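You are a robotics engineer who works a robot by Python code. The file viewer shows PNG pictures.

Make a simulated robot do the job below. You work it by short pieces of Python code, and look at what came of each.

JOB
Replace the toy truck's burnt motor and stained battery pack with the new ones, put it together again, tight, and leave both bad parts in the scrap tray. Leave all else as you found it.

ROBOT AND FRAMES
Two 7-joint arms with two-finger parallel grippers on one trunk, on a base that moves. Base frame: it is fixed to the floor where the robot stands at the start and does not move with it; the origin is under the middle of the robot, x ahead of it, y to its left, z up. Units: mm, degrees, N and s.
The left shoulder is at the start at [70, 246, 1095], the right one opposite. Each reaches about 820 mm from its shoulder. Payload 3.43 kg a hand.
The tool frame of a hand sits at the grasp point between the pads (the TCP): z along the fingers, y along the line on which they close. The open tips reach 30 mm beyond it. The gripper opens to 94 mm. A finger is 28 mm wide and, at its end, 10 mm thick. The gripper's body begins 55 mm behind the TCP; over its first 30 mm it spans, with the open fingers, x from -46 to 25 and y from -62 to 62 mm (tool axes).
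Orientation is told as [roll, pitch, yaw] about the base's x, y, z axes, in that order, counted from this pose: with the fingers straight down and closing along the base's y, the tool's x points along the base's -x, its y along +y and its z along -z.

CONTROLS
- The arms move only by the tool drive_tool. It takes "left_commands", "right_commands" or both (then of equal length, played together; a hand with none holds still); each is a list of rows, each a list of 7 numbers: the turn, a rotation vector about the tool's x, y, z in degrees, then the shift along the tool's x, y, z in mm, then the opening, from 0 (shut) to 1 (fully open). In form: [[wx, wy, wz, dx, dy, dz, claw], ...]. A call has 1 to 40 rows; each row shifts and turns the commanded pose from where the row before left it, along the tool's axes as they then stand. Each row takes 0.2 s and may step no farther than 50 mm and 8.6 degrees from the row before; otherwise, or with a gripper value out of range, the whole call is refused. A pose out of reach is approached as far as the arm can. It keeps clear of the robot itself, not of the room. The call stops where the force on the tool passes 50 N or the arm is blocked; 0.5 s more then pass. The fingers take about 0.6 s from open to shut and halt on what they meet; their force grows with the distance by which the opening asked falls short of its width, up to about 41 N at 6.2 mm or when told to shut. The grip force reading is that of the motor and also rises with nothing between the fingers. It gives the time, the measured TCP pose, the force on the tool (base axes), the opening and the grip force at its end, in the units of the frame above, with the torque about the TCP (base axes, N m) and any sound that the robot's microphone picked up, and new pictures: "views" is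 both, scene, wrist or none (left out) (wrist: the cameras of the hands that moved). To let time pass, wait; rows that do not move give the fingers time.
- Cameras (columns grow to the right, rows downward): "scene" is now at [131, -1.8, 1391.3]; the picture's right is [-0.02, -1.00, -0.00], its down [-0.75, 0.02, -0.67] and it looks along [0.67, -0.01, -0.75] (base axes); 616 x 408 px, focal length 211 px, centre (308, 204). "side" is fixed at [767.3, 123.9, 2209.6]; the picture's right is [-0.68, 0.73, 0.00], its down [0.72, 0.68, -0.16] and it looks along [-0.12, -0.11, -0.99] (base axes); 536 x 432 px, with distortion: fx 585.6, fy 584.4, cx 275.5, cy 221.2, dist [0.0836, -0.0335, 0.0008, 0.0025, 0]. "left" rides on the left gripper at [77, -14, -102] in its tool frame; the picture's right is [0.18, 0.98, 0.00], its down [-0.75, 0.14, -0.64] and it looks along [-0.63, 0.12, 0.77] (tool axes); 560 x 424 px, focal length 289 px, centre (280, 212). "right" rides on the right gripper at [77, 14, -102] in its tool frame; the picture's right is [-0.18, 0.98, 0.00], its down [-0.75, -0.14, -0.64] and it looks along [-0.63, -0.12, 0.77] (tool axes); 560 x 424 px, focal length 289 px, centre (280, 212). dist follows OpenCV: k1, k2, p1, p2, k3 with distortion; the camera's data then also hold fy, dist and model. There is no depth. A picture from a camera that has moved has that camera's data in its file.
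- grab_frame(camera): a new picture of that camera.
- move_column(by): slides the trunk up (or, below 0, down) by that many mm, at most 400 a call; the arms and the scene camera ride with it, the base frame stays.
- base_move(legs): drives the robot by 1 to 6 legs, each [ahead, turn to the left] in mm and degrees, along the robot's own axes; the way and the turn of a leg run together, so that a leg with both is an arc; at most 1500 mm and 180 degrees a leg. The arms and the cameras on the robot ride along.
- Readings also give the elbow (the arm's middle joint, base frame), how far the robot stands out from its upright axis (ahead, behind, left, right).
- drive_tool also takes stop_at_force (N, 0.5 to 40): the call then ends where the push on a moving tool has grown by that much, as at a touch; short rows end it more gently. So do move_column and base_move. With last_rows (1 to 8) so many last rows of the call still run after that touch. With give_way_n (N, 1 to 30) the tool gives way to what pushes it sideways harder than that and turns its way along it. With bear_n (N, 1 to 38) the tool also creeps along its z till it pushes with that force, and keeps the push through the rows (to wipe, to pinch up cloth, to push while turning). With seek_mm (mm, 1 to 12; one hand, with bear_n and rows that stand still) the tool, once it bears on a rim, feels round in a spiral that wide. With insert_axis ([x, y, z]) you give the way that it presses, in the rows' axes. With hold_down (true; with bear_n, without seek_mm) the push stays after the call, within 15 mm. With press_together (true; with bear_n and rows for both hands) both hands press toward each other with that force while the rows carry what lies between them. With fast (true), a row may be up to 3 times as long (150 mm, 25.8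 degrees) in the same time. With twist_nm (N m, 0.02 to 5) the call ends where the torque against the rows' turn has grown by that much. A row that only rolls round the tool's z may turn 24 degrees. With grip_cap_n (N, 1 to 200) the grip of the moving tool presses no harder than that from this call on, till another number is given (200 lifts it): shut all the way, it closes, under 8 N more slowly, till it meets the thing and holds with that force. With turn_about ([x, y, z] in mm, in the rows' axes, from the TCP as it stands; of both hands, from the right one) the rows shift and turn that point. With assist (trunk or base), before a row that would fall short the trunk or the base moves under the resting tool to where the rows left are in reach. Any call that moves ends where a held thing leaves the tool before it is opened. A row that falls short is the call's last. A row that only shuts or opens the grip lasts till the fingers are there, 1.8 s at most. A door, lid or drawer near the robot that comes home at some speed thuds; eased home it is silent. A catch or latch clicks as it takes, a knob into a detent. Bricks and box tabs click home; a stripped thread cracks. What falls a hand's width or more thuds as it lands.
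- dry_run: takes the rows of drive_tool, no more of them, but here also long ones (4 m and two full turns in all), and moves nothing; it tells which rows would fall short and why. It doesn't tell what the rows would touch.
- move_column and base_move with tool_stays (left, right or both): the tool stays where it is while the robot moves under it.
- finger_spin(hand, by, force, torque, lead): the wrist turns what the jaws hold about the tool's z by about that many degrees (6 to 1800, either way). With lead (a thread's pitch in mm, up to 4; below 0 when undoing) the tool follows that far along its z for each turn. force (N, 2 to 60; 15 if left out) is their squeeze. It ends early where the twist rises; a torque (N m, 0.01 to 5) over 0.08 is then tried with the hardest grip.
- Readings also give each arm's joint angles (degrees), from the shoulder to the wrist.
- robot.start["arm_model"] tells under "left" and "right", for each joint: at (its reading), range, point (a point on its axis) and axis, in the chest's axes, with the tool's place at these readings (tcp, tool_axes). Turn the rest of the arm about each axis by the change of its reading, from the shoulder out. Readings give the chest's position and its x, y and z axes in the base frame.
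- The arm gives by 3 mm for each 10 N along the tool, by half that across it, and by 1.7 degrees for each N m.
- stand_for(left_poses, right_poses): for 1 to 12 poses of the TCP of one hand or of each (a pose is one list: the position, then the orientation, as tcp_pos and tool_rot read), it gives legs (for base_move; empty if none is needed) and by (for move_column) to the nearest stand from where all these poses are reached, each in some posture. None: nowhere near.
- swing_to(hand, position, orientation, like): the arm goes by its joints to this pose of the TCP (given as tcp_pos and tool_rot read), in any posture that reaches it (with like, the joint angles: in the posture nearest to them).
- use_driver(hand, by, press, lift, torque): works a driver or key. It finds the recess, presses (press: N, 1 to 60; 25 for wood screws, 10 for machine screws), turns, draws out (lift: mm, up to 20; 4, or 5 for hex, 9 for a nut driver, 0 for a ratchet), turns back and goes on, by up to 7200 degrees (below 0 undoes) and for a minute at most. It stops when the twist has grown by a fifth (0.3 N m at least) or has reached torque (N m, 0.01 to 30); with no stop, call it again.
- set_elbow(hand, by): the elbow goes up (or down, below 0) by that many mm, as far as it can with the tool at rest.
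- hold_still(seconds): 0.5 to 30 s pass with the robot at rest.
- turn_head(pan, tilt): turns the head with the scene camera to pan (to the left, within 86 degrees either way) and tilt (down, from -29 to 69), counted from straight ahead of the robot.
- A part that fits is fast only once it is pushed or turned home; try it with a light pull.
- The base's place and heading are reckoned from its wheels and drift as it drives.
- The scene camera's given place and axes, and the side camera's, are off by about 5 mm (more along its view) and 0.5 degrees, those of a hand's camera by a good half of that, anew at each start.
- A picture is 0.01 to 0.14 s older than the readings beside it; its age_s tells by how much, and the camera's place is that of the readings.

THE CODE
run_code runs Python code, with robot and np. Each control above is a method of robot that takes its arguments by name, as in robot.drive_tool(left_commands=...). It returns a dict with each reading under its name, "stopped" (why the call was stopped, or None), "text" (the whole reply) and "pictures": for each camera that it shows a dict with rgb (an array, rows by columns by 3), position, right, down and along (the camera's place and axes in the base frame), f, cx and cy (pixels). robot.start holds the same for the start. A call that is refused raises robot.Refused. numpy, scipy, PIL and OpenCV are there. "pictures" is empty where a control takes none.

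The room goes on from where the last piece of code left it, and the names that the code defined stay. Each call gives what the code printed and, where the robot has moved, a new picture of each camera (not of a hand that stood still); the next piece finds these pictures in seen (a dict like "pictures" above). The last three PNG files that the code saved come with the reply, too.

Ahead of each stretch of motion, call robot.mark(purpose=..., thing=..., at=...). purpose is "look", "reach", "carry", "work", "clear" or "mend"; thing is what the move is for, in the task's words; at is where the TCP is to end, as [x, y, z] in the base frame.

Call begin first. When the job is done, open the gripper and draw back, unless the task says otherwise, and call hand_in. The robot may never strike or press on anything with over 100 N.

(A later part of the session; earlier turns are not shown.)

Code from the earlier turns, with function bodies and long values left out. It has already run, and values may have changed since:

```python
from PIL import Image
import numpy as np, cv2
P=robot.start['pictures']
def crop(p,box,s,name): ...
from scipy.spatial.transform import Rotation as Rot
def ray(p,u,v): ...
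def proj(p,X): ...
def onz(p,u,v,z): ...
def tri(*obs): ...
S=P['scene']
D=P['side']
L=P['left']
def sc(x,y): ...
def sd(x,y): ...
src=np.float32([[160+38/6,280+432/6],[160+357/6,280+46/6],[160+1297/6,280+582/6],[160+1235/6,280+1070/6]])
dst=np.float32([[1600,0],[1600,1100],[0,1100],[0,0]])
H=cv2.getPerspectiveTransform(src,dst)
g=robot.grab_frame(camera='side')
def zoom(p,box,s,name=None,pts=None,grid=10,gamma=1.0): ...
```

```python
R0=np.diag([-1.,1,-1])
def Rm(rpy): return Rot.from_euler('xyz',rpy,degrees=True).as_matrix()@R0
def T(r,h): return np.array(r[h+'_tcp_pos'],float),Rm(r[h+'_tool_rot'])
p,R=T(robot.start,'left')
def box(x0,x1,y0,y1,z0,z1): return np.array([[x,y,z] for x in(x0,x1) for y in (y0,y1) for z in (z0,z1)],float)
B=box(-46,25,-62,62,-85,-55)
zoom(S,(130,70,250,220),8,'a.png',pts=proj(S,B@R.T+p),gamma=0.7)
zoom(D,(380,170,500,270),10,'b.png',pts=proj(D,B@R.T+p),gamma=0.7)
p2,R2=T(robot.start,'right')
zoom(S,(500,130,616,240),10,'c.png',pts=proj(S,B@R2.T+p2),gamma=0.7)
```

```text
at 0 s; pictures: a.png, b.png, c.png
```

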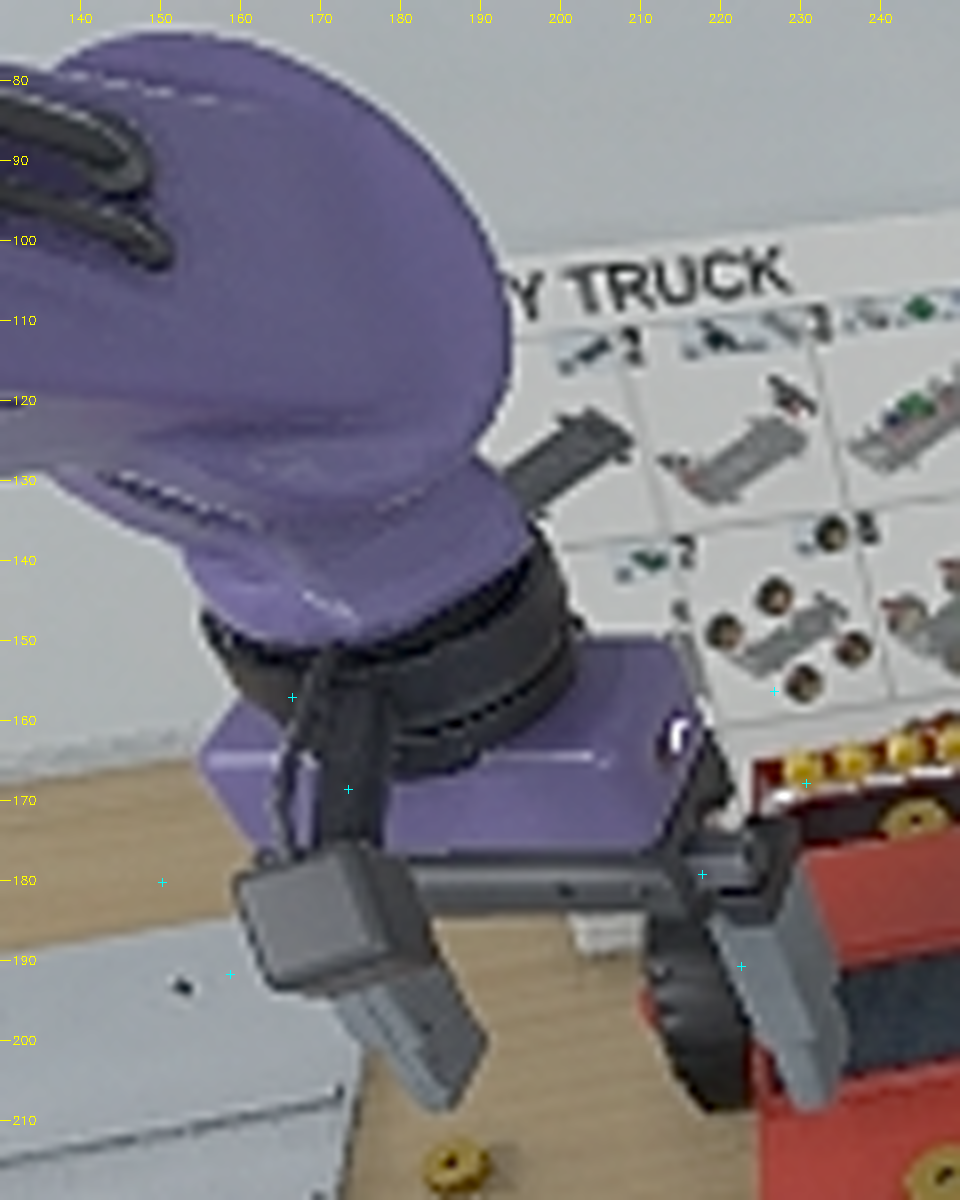

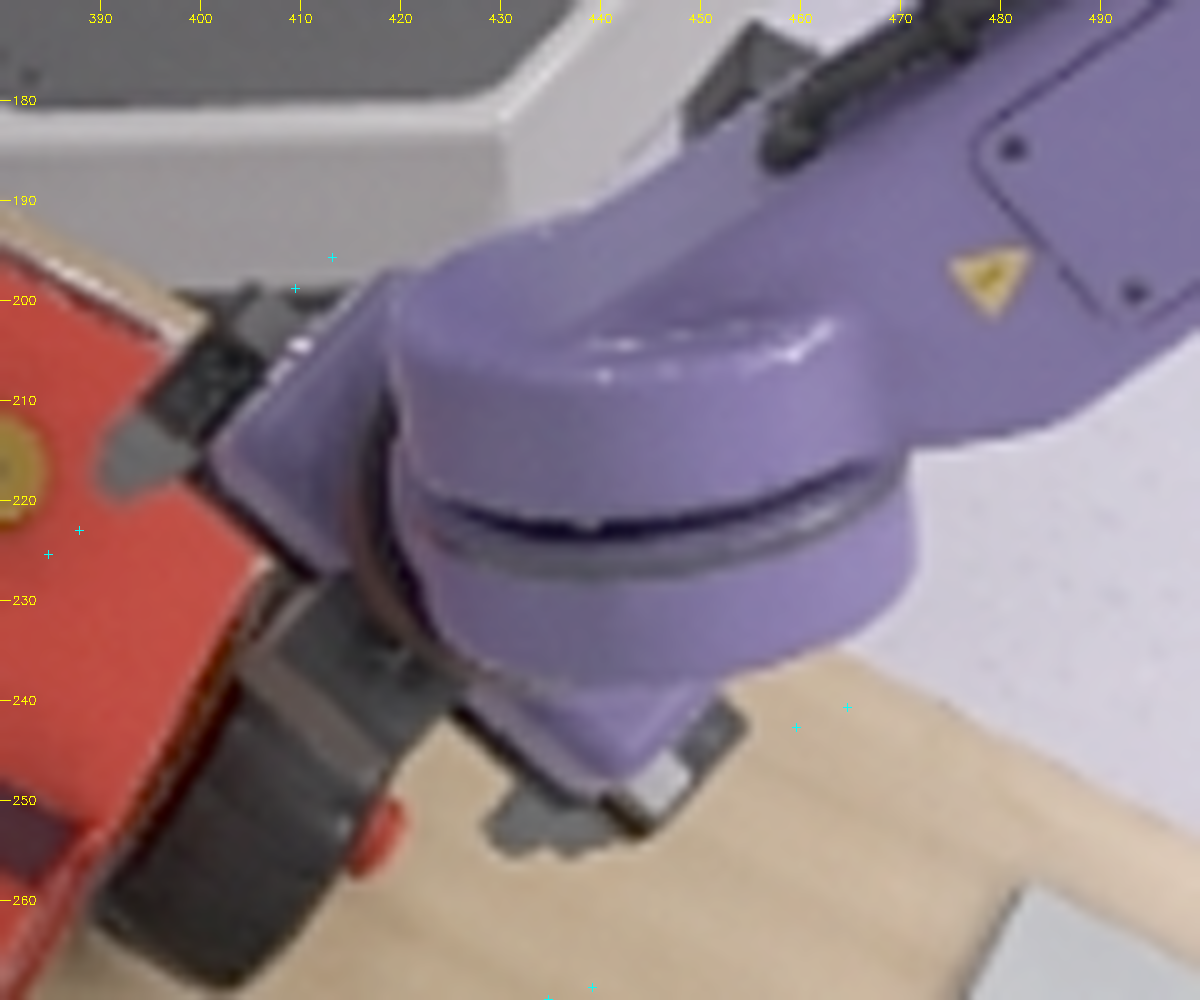

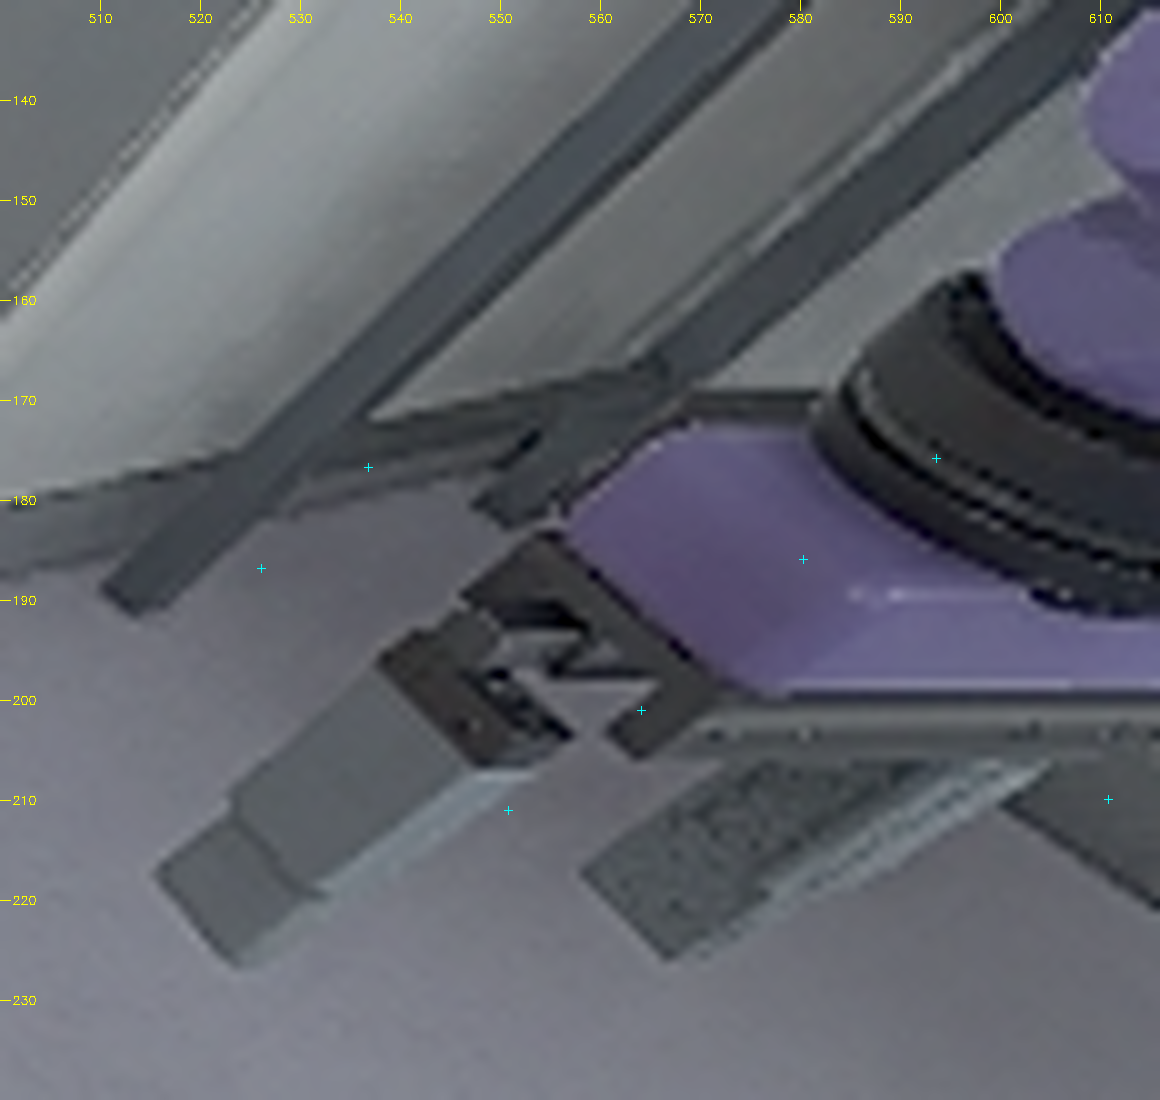

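```python
TY=14.3
O=np.array([463.6,141.7,0]); 
def Rz(a): return Rot.from_euler('z',a,degrees=True).as_matrix()
def toT(X): return (np.array(X)-O)@Rz(TY)
def frT(X): return Rz(TY)@np.array(X,float)+O
def d8(x,y): return (D,275+x/8,180+y/8)
print('ws bl',tri(d8(920,590),(L,264,173)),'roof FL',tri(d8(875,632),(L,256,221)))
for n,(x,y,z) in dict(wsBL=(920,590,956),wsBR=(540,375,956),rfFL=(875,632,996),rfRL=(765,822,996),rfRR=(437,645,996),rfFR=(543,452,996),cabRR=(375,668,958),cabRL=(760,880,958),hoodFR=(702,60,953),tailR=(176,1012,958),tailL=(585,1237,958),footR=(397,742,945),footL=(685,897,945),l1=(481,750,1019),l4=(667,858,1019),rnut=(455,978,951),ant=(602,340,965)).items():
    print(n,toT(onz(*d8(x,y),z)))
for n,X in dict(p1=[655.1,722.2,832],p2=[673.3,648.3,832],p3=[692.9,562.9,832],r1=[626.2,463.6,832],r2=[568.6,448.7,832],r1b=[557.4,742.7,832],c1=[335.9,381,832],c2=[266.6,663.6,832],c3=[687.8,777.5,832],c4=[754.7,488.8,832]).items(): print(n,toT(X))
zoom(L,(140,130,340,280),7,'a.png',gamma=0.7)
zoom(L,(410,160,560,290),8,'b.png',gamma=1.0)
```

```text
ws bl (array([501.9, 214.9, 948.2]), array([2.2, 2.2])) roof FL (array([525.1, 212.5, 980.9]), array([3.3, 3.3]))
wsBL [ 56.1  58.5 956. ]
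wsBR [ 53.5 -57.3 956. ]
rfFL [ 78.9  48.5 996. ]
rfRL [136.2  46.2 996. ]
rfRR [136.6 -48.7 996. ]
rfFR [ 78.6 -48.3 996. ]
cabRR [145.2 -58.9 958. ]
cabRL [145.7  56.3 958. ]
hoodFR [-45.7 -59.3 953. ]
tailR [250.9 -62.1 958. ]
tailL [250.2  58.8 958. ]
footR [158.5 -44.  945. ]
footL [157.9  42.5 945. ]
l1 [ 157.7  -27.3 1019. ]
l4 [ 159.1   26.2 1019. ]
rnut [207.   -1.5 951. ]
ant [ 38.7 -47.5 965. ]
p1 [328.9 515.2 832. ]
p2 [328.3 439.1 832. ]
p3 [326.2 351.5 832. ]
r1 [237.1 271.8 832. ]
r2 [177.6 271.6 832. ]
r1b [239.3 559.2 832. ]
c1 [-64.6 263.4 832. ]
c2 [-62.  554.4 832. ]
c3 [374.3 560.7 832. ]
c4 [367.8 264.4 832. ]
at 0 s; pictures: a.png, b.png
```

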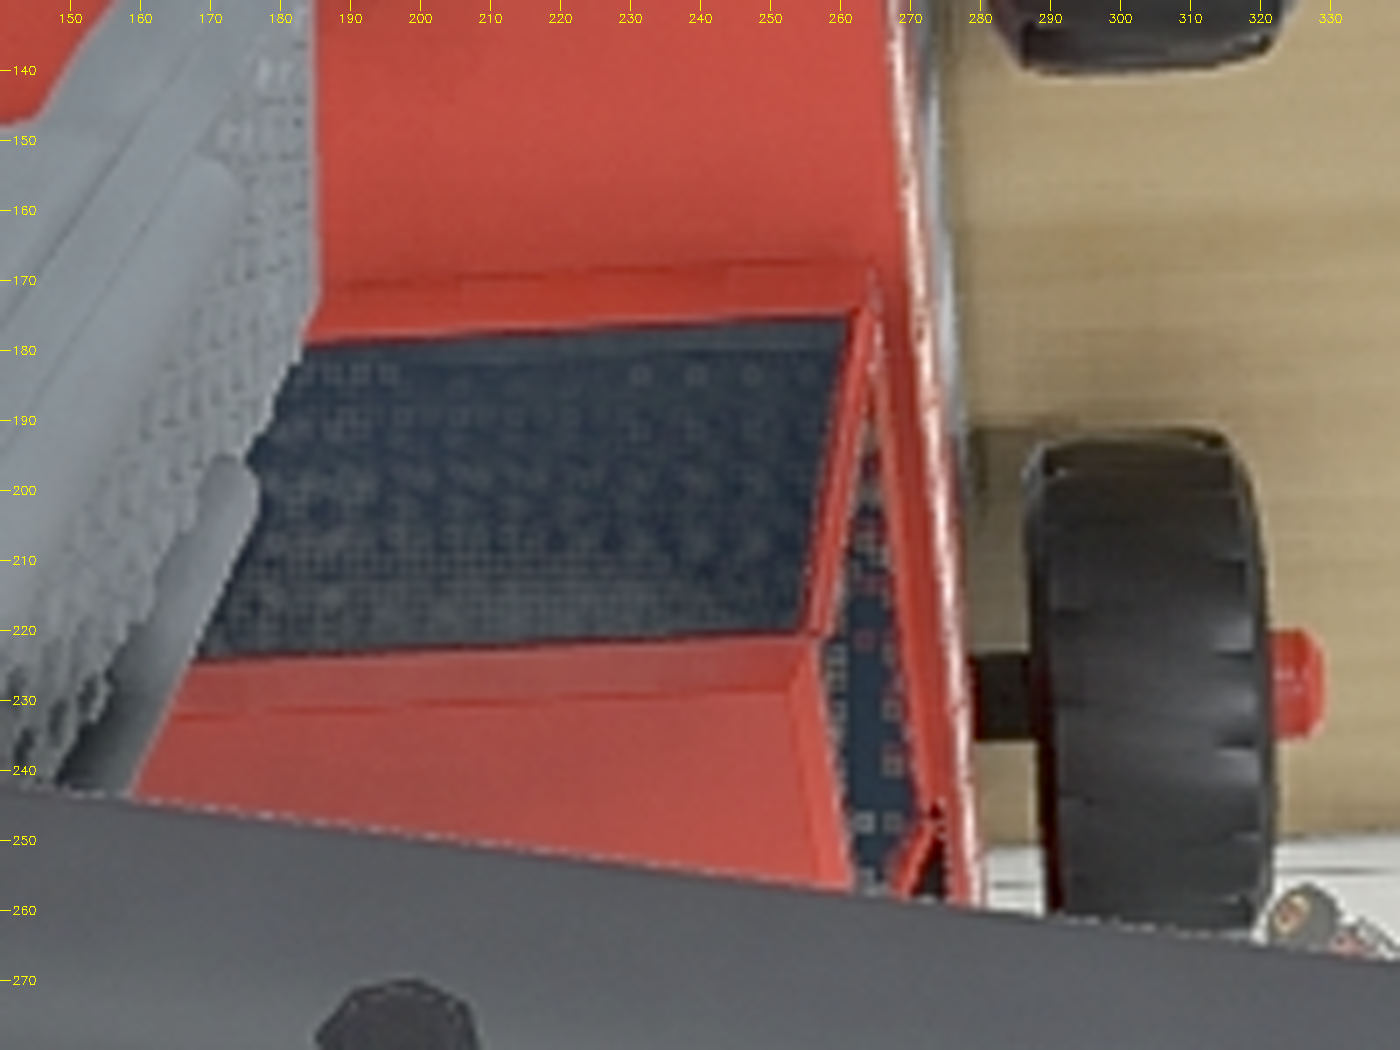

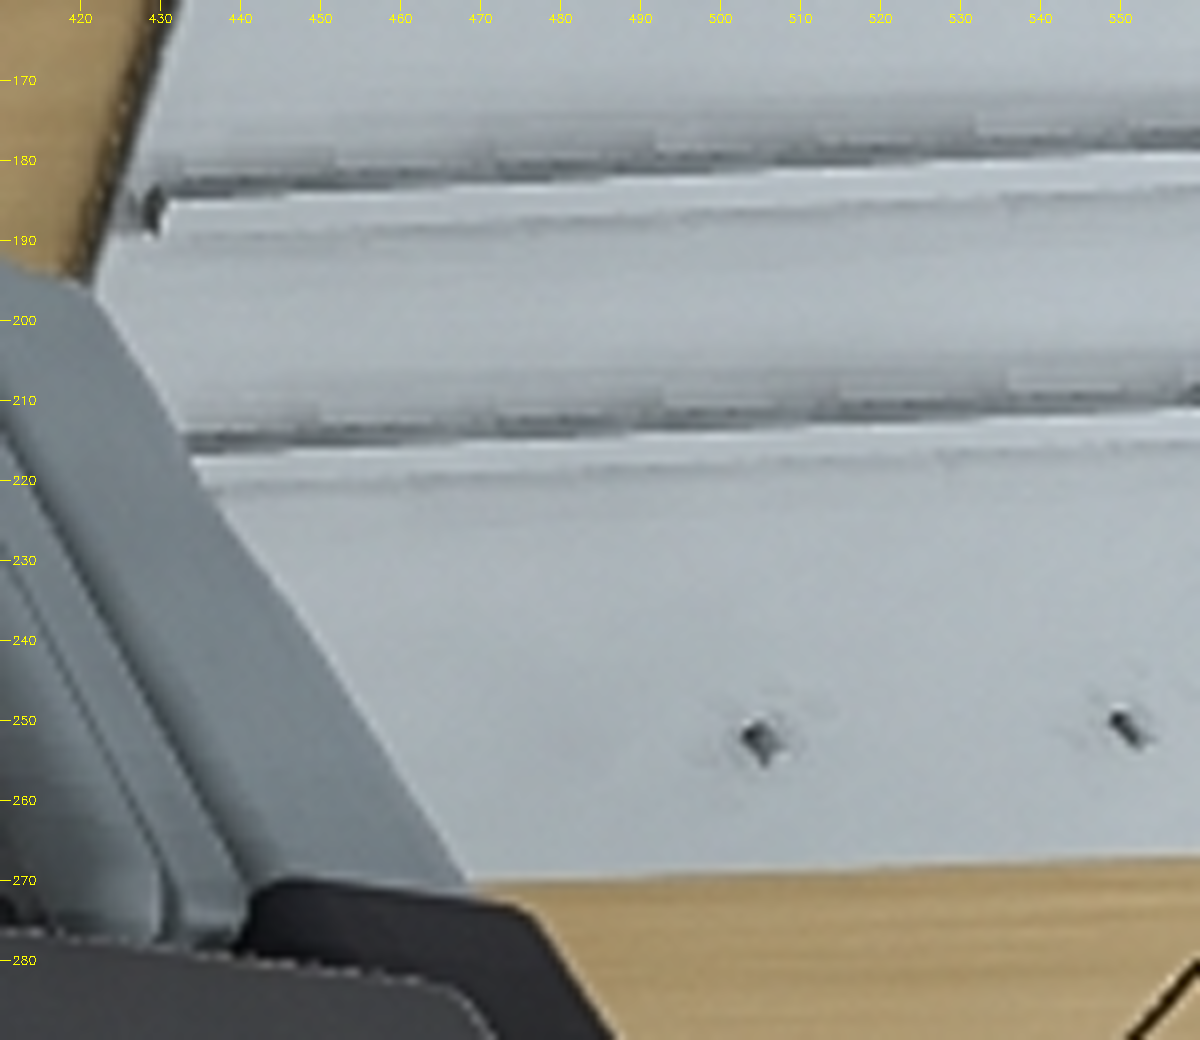

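```python
pts=[[x,y,z] for z in (200,830) for x,y in ((0,0),(100,0),(200,0),(300,0))]
zoom(D,(300,0,536,220),5,'a.png',pts=proj(D,pts),gamma=0.6,grid=20)
zoom(S,(60,230,450,408),3,'b.png',gamma=0.7,grid=20)
print(proj(D,pts))
def pose(u,v,z,yaw): return list(frT([u,v,z]))+[0,0,TY+yaw]
Lp=[pose(158,0,1040,-90),pose(328,395,930,-90),pose(0,0,985,-50),pose(207,0,970,0),pose(105,0,1010,-90),pose(50,410,950,0),pose(207,410,900,0),pose(90,207,865,0),pose(160,0,910,0)]
Rp=[pose(168,-528,860,0),pose(40,-394,880,0),pose(100,0,910,0),pose(160,0,910,0)]
print(robot.stand_for(left_poses=Lp,right_poses=Rp)['text'])
print('table edge',toT(onz(D,178,83,828)),toT(onz(D,480,246,828)), toT(onz(S,439,232,828)),toT(onz(S,7,341,828)))
for u,v in [(362,288),(391,247),(187,341),(168,347)]: print('foot',onz(S,u,v,0))
```

```text
[[398.2 132.3]
 [379.3 152.3]
 [360.2 172.5]
 [341.  192.8]
 [451.9  52.9]
 [424.7  81.5]
 [397.4 110.2]
 [369.8 139.1]]
legs: [[0.0, 18.4], [237.2, 0.0], [0.0, -3.4]]
by: 0.0
table edge [ -93.  -578.7  828. ] [-85.5 248.4 828. ] [-101.1 -562.   828. ] [-92.9 577.  828. ]
foot [ 630.3 -363.5    0. ]
foot [ 927.6 -637.6    0. ]
foot [358.  670.5   0. ]
foot [331.9 765.    0. ]
at 0 s; pictures: scene, side, a.png, b.png
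```

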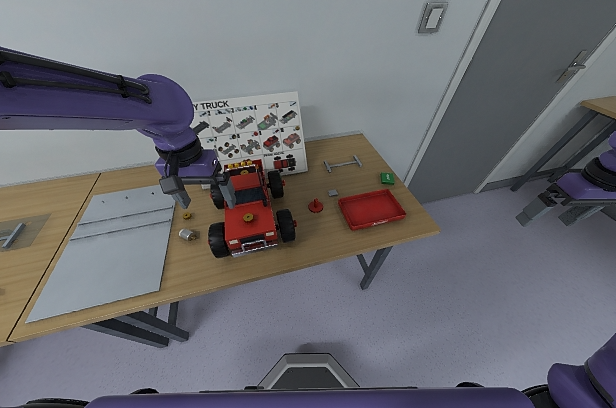

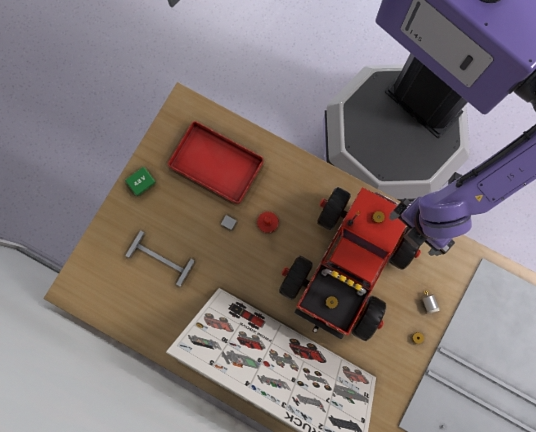

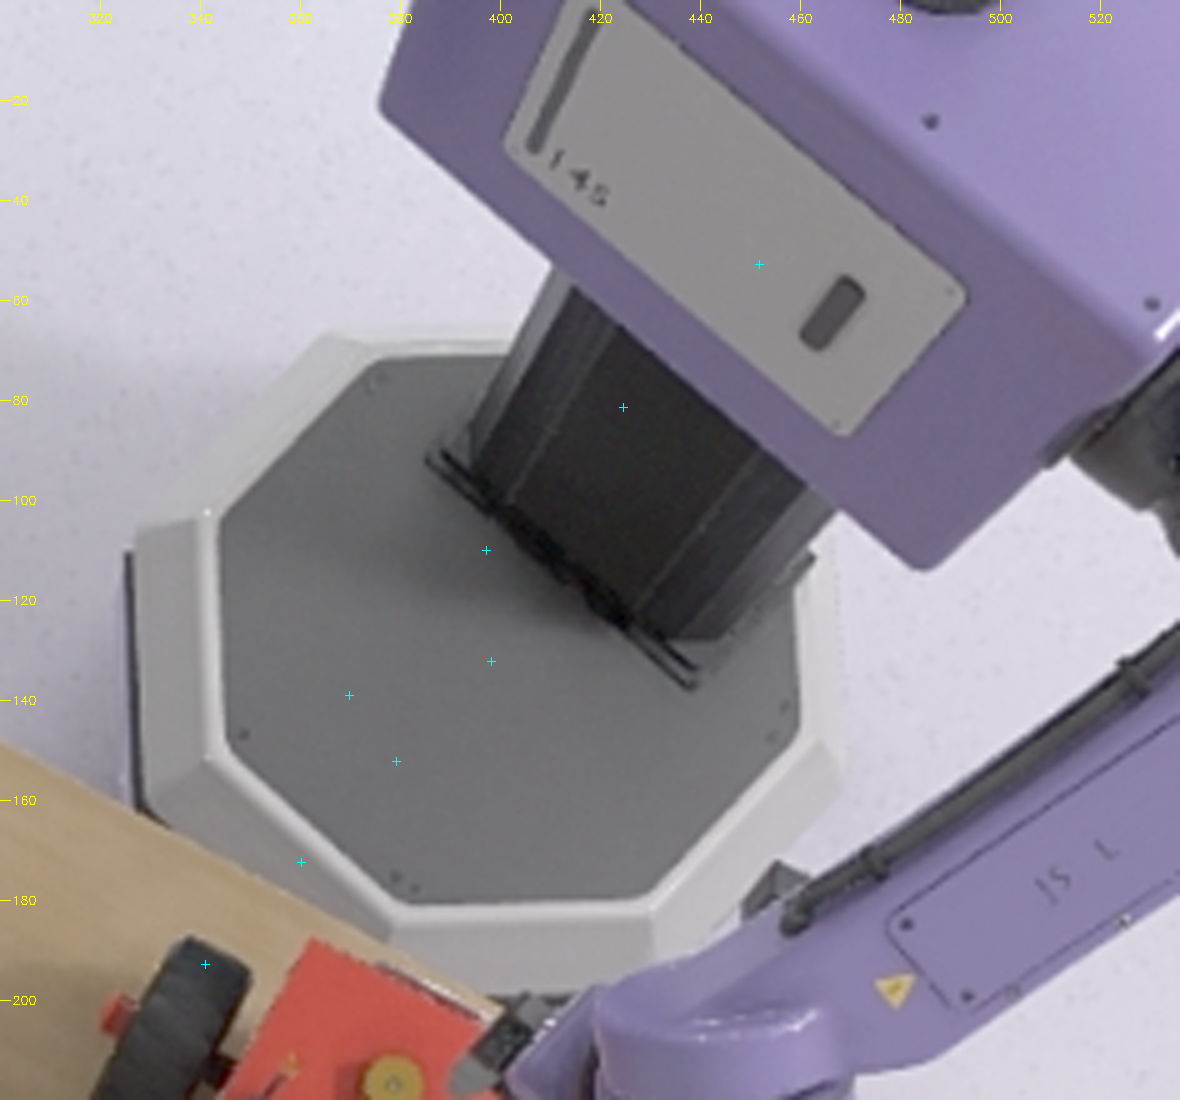

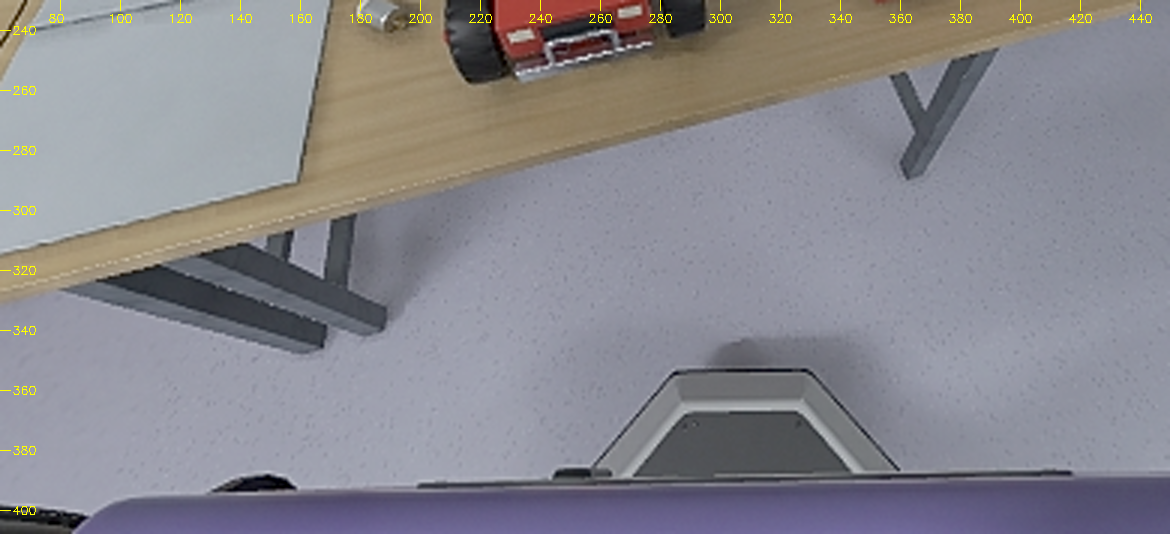

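```python
def brief(r,h='left'):
    ks=['time','stopped',h+'_tcp_pos',h+'_tool_rot',h+'_force',h+'_torque',h+'_gripper_width',h+'_gripper_force',h+'_joint angles']
    print({k.replace(h+'_',''):r.get(k) for k in ks})
    known=set(robot.start.keys())
    ex={k:v for k,v in r.items() if k not in known}
    if ex: print('  extra:',ex)
robot.mark(purpose='reach',thing='toy truck',at=[583,349,1145])
r=robot.move_column(by=100); brief(r)
r=robot.base_move(legs=[[200,14]]); print(r['text'])
last=r
```

```text
{'time': 1.8, 'stopped': None, 'tcp_pos': [453.5, 220.4, 1143.1], 'tool_rot': [-0.1, 0.0, 0.0], 'force': [-0.3, 0.8, -0.3], 'torque': [0.01, -0.01, -0.01], 'gripper_width': 94.1, 'gripper_force': 0.0, 'joint angles': [169.3, 6.9, 8.2, 110.0, 10.3, -71.3, 31.3]}
time: 4.1
left_tcp_pos: [583.1, 347.7, 1144.7]
left_tool_rot: [0.0, 0.0, 13.9]
left_force: [0.2, 0.3, 1.3]
left_torque: [0.03, -0.02, 0.02]
left_gripper_width: 94.1
left_gripper_force: 0.1
left_joint angles: [169.4, 6.9, 8.2, 110.0, 10.3, -71.4, 31.3]
left_elbow: [277.7, 327.2, 1472.2]
right_tcp_pos: [741.6, -420.5, 1107.2]
right_tool_rot: [0.1, -0.1, 14.0]
right_force: [-0.5, 0.3, 0.8]
right_torque: [0.02, -0.02, 0.01]
right_gripper_width: 93.8
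right_gripper_force: 0.0
right_joint angles: [151.5, 12.2, -44.5, 90.2, 33.5, -72.7, -30.7]
right_elbow: [492.4, -240.7, 1427.8]
trunk travel left (down, up): [-775.0, 65.0]
robot x, y, heading: [197.6, 23.7, 13.9]
stands out: [509.0, 272.0, 332.0, 625.0]
chest position: [197.5, 24.0, 1194.7]
chest axes: [[0.9703, 0.2417, 0.001], [-0.2417, 0.9703, 0.0004], [-0.0008, -0.0006, 1.0]]
head pan, tilt: [-1.2, 48.3]
at 4 s; pictures: scene, right, left, side
```

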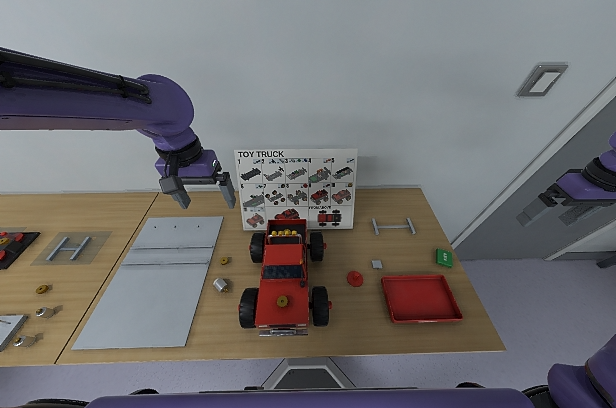

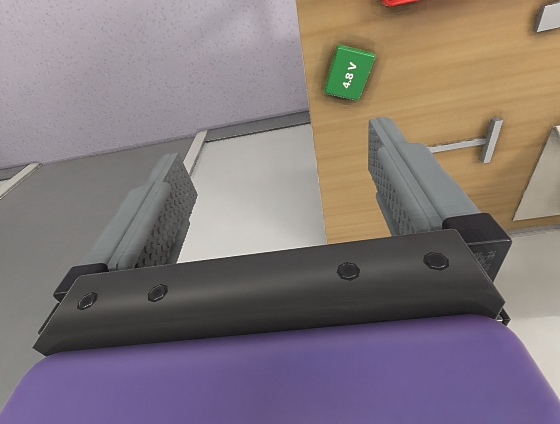

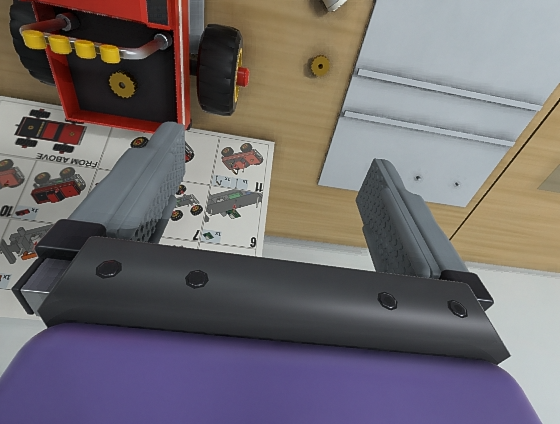

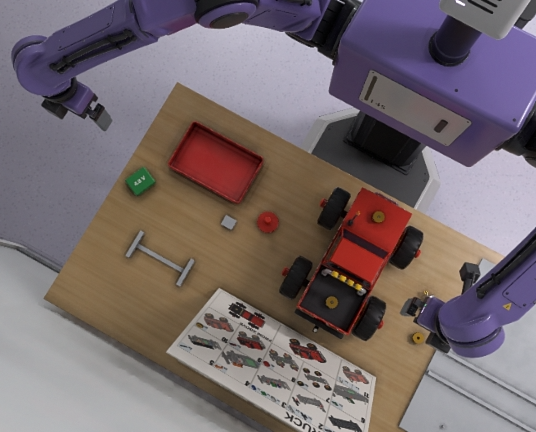

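```python
S1,L1,R1,D1=seen['scene'],seen['left'],seen['right'],seen['side']
zoom(L1,(0,0,260,150),5,'a.png',gamma=0.6)
zoom(S1,(200,140,380,345),6,'b.png',gamma=0.7)
im=zoom(L1,(0,90,290,320),5,None,grid=0); Image.fromarray(im[::-1,::-1]).save('c.png')
```

```text
at 4 s; pictures: a.png, b.png, c.png
```

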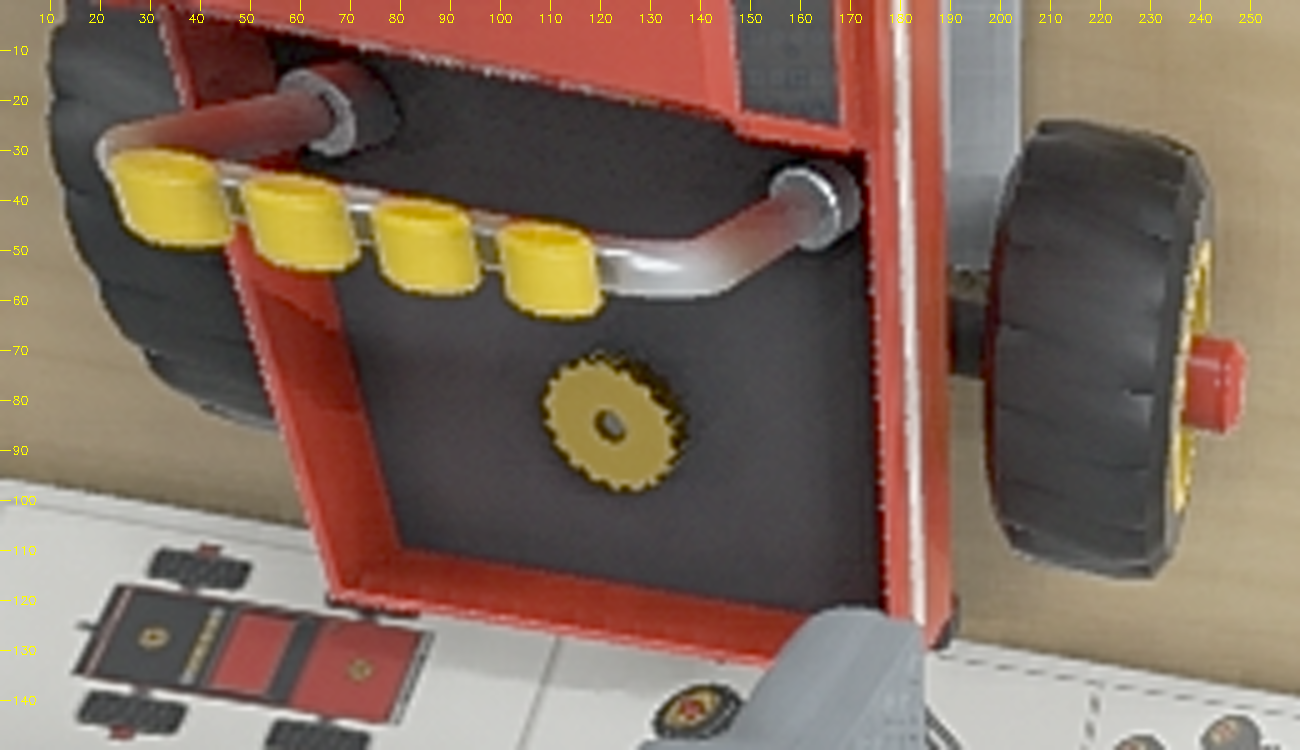

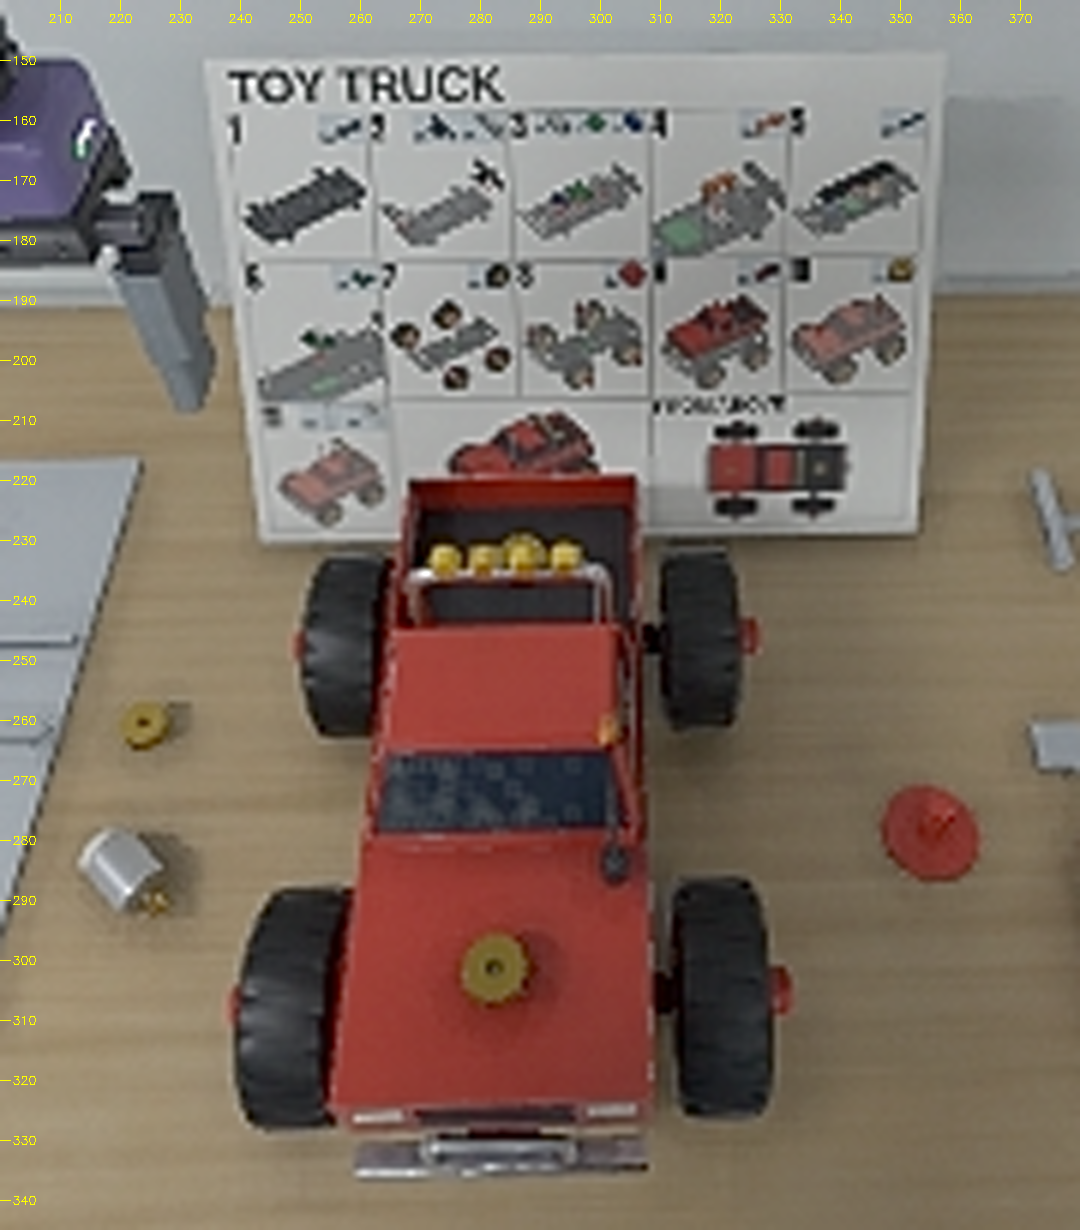

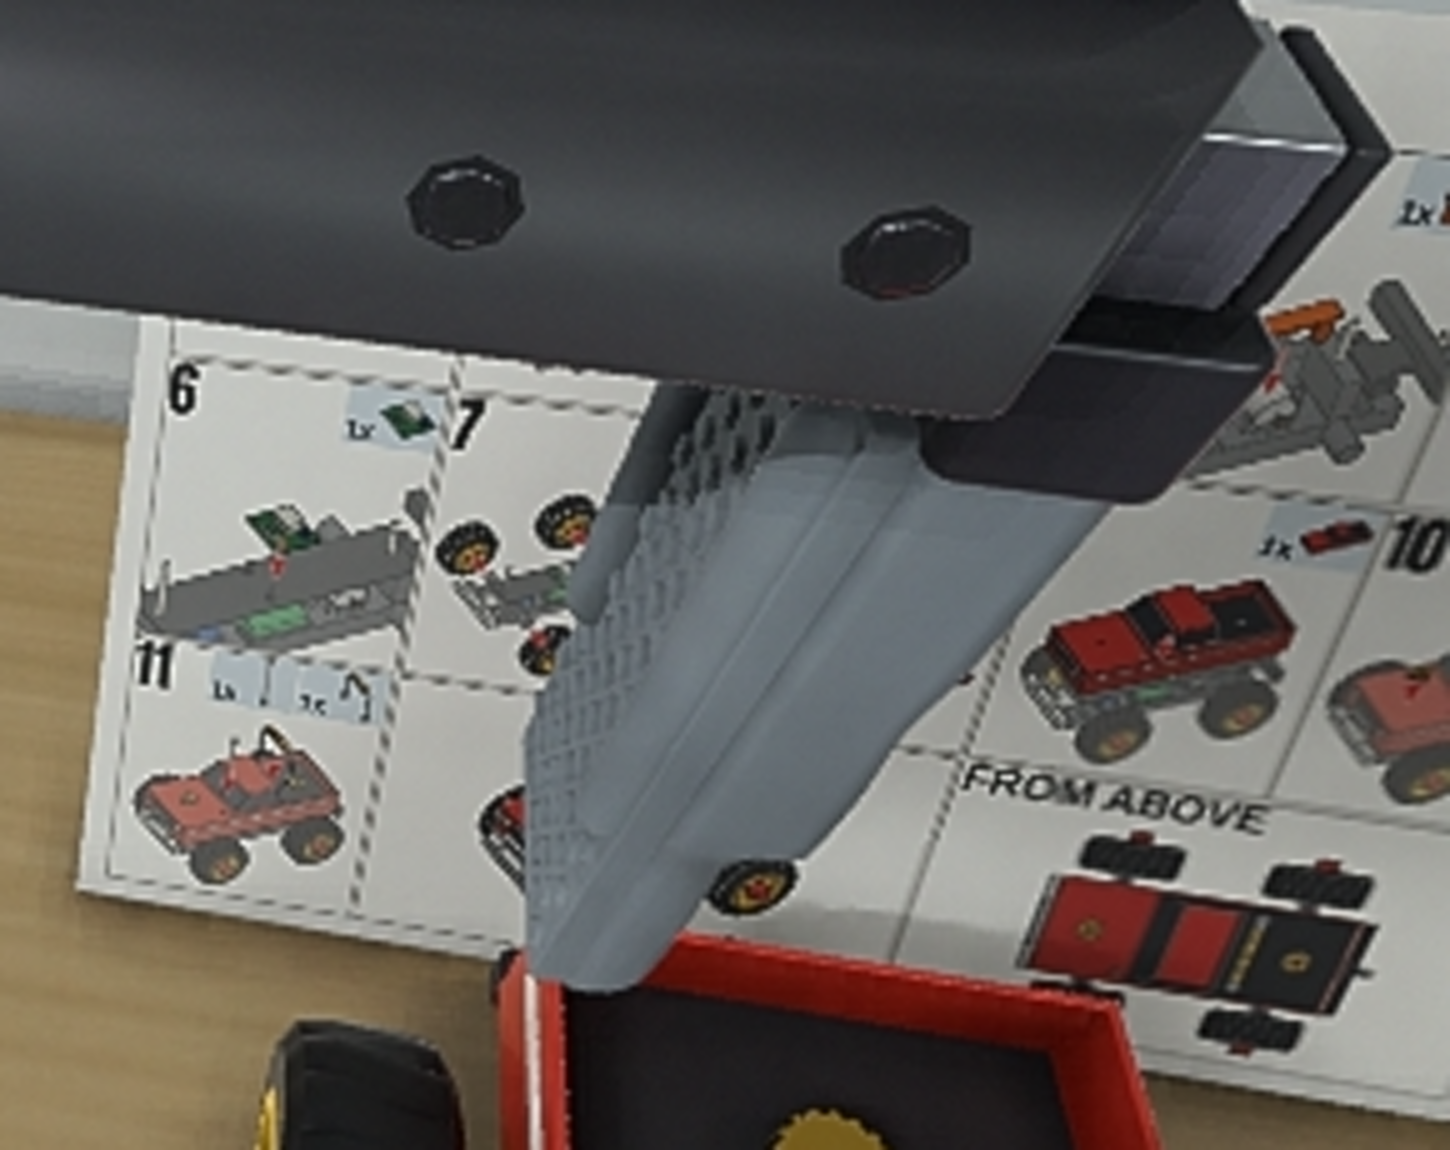

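```python
from scipy.spatial.transform import Slerp
CMD={h:list(T(last,h)) for h in ('left','right')}
OPEN={'left':1.0,'right':1.0}
def Ry(yaw,pitch=0,roll=0):  # tool axes for a yaw counted from the truck's axis
    return Rz(TY)@Rot.from_euler('xy',[roll,pitch],degrees=True).as_matrix()@Rz(yaw)@R0
def plan(h,wps,vmax=38,wmax=8.0,ease=True,blend=25,n=None):
    """wps: list of (pos,R or None,opening mm or None); returns absolute poses"""
    p0,Rr=CMD[h]; ps=[np.array(p0)];Rs=[Rr];os_=[OPEN[h]]
    for p,R_,o in wps:
        ps.append(np.array(p,float) if p is not None else ps[-1]);Rs.append(Rs[-1] if R_ is None else R_);os_.append(os_[-1] if o is None else o/94.)
    cost=[max(np.linalg.norm(ps[i+1]-ps[i])/vmax,np.degrees(Rot.from_matrix(Rs[i].T@Rs[i+1]).magnitude())/wmax,1e-3) for i in range(len(wps))]
    c=np.r_[0,np.cumsum(cost)];tot=c[-1]
    sl=Slerp(c,Rot.from_matrix(Rs));ps=np.array(ps)
    def pos(s): return np.array([np.interp(s,c,ps[:,k]) for k in range(3)])
    N=n or max(1,int(np.ceil(tot+(1.5 if ease and tot>1 else 0))))
    w=np.ones(N)
    if ease and N>=4: w[0]=0.5;w[-1]=0.35;w[-2]=0.7
    s=np.cumsum(w)/w.sum()*tot; s[-1]=tot
    out=[]
    for si in s:
        hw=min(blend/vmax,si,tot-si)
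        p=np.mean([pos(x) for x in np.linspace(si-hw,si+hw,9)],0)
        out.append((p,sl(min(si,tot)).as_matrix(),float(np.clip(np.interp(si,c,os_),0,1))))
    return out
def torows(h,poses):
    p,R_=CMD[h];rows=[]
    for q,Q,o in poses:
        rows.append([float(x) for x in (*Rot.from_matrix(R_.T@Q).as_rotvec(degrees=True),*(R_.T@(q-p)),o)]);p,R_=q,Q
    return rows
VIEWS={}
def show(r,h):
    p,R_=T(r,h);e=Rot.from_matrix(Rz(TY).T@R_@R0).as_euler('xyz',degrees=True)
    print(f"t={r['time']} {h} T={toT(p)} rot={e} cmdT={toT(CMD[h][0])} F={np.array(r[h+'_force'])@Rz(TY)} M={np.round(np.array(r[h+'_torque'])@Rz(TY),2).tolist()} w={r[h+'_gripper_width']} gf={r[h+'_gripper_force']} stop={r['stopped']}")
    print('    q',r[h+'_joint angles'],{k:v for k,v in r.items() if k not in robot.start} or '')
def run(h,poses,name=None,**kw):
    global last
    rows=torows(h,poses)
    if name: kw.setdefault('views','both')
    r=robot.drive_tool(**{h+'_commands':rows},**kw); last=r
    if r['stopped'] or 'bear_n' in kw or 'give_way_n' in kw: CMD[h]=list(T(r,h))
    else: CMD[h]=[poses[-1][0],poses[-1][1]]
    OPEN[h]=poses[-1][2]
    show(r,h)
    if name:
        for k,v in r['pictures'].items():
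            v['tcp']=T(r,k) if k in('left','right') else None
            VIEWS[name+'_'+k]=v
    return r
def go(h,wps,name=None,vmax=38,wmax=8.0,blend=25,n=None,hold=0,ease=True,**kw):
    ps=plan(h,wps,vmax=vmax,wmax=wmax,blend=blend,n=n,ease=ease); ps+= [ps[-1]]*hold
    return run(h,ps,name,**kw)
def dry(h,wps,**k): print(robot.dry_run(**{h+'_commands':torows(h,plan(h,wps,**k))})['text'])
L['tcp']=T(robot.start,'left');L1['tcp']=T(last,'left');R1['tcp']=T(last,'right')
VIEWS.update({'0_left':L,'1_left':L1,'1_right':R1,'1_scene':S1,'1_side':D1})
for n,(a,b) in dict(rnut=((122,85),(331.9,302.2)),l4=((110.5,54),(358.4,287.2)),l1=((34,40),(335.1,273.8)),snut=((320.5,66.5),(418.3,338))).items():
    X,e=tri((L1,*a),(D,*b));print(n,toT(X),e)
wp=[(frT([158,0,1105]),Ry(-90),None)]
dry('left',wp)
robot.mark(purpose='reach',thing='roll bar',at=list(frT([158,0,1105])))
r=go('left',wp,'2')
```

```text
rnut [208.7   3.6 923.5] [4.8 4.8]
l4 [159.7  31.2 993. ] [4.3 4.3]
l1 [159.3 -23.8 994.1] [4.7 4.7]
snut [175.4 221.8 830.2] [4.5 4.5]
every row is in reach
t=7.4 left T=[ 159.4    1.4 1106. ] rot=[ -0.1  -0.2 -89.8] cmdT=[ 158.    0. 1105.] F=[-0.1  0.2  0.3] M=[0.03, -0.05, 0.01] w=94.1 gf=0.1 stop=None
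    q [150.3, 8.7, 40.2, 103.5, -8.7, -71.5, -21.3] {"left joints allow a turn about the tool's z of": [230.0, -130.0]}
at 7 s; pictures: scene, left, side
```

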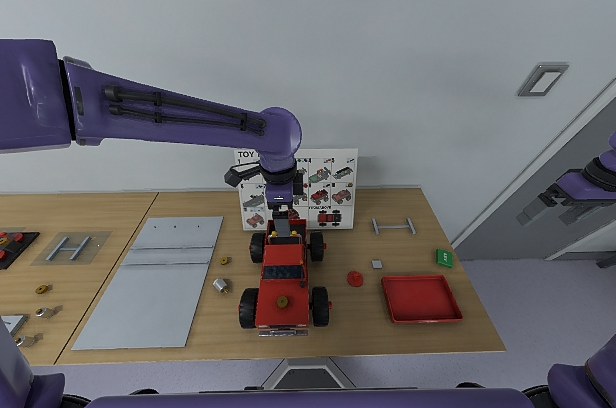

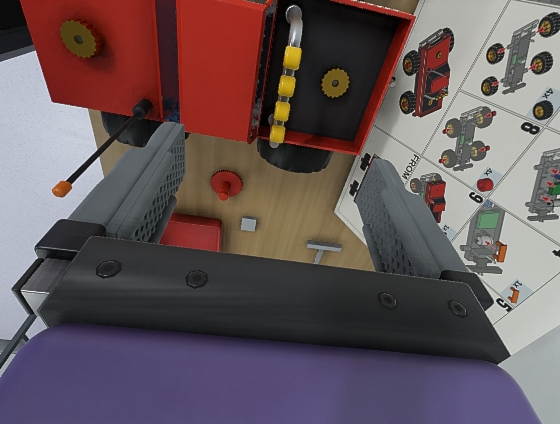

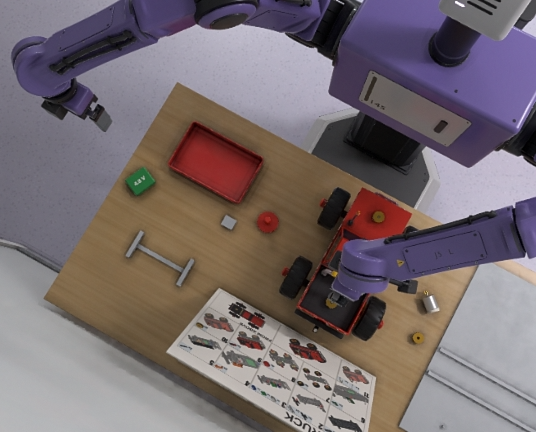

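```python
L2=VIEWS['2_left']
zoom(L2,(20,0,260,215),5,'a.png',gamma=0.7)
zoom(L2,(220,0,430,270),5,'b.png',gamma=0.7)
im=zoom(L2,(330,0,560,330),4,None,grid=0); Image.fromarray(np.rot90(im,1)).save('c.png')
```

```text
at 7 s; pictures: a.png, b.png, c.png
```

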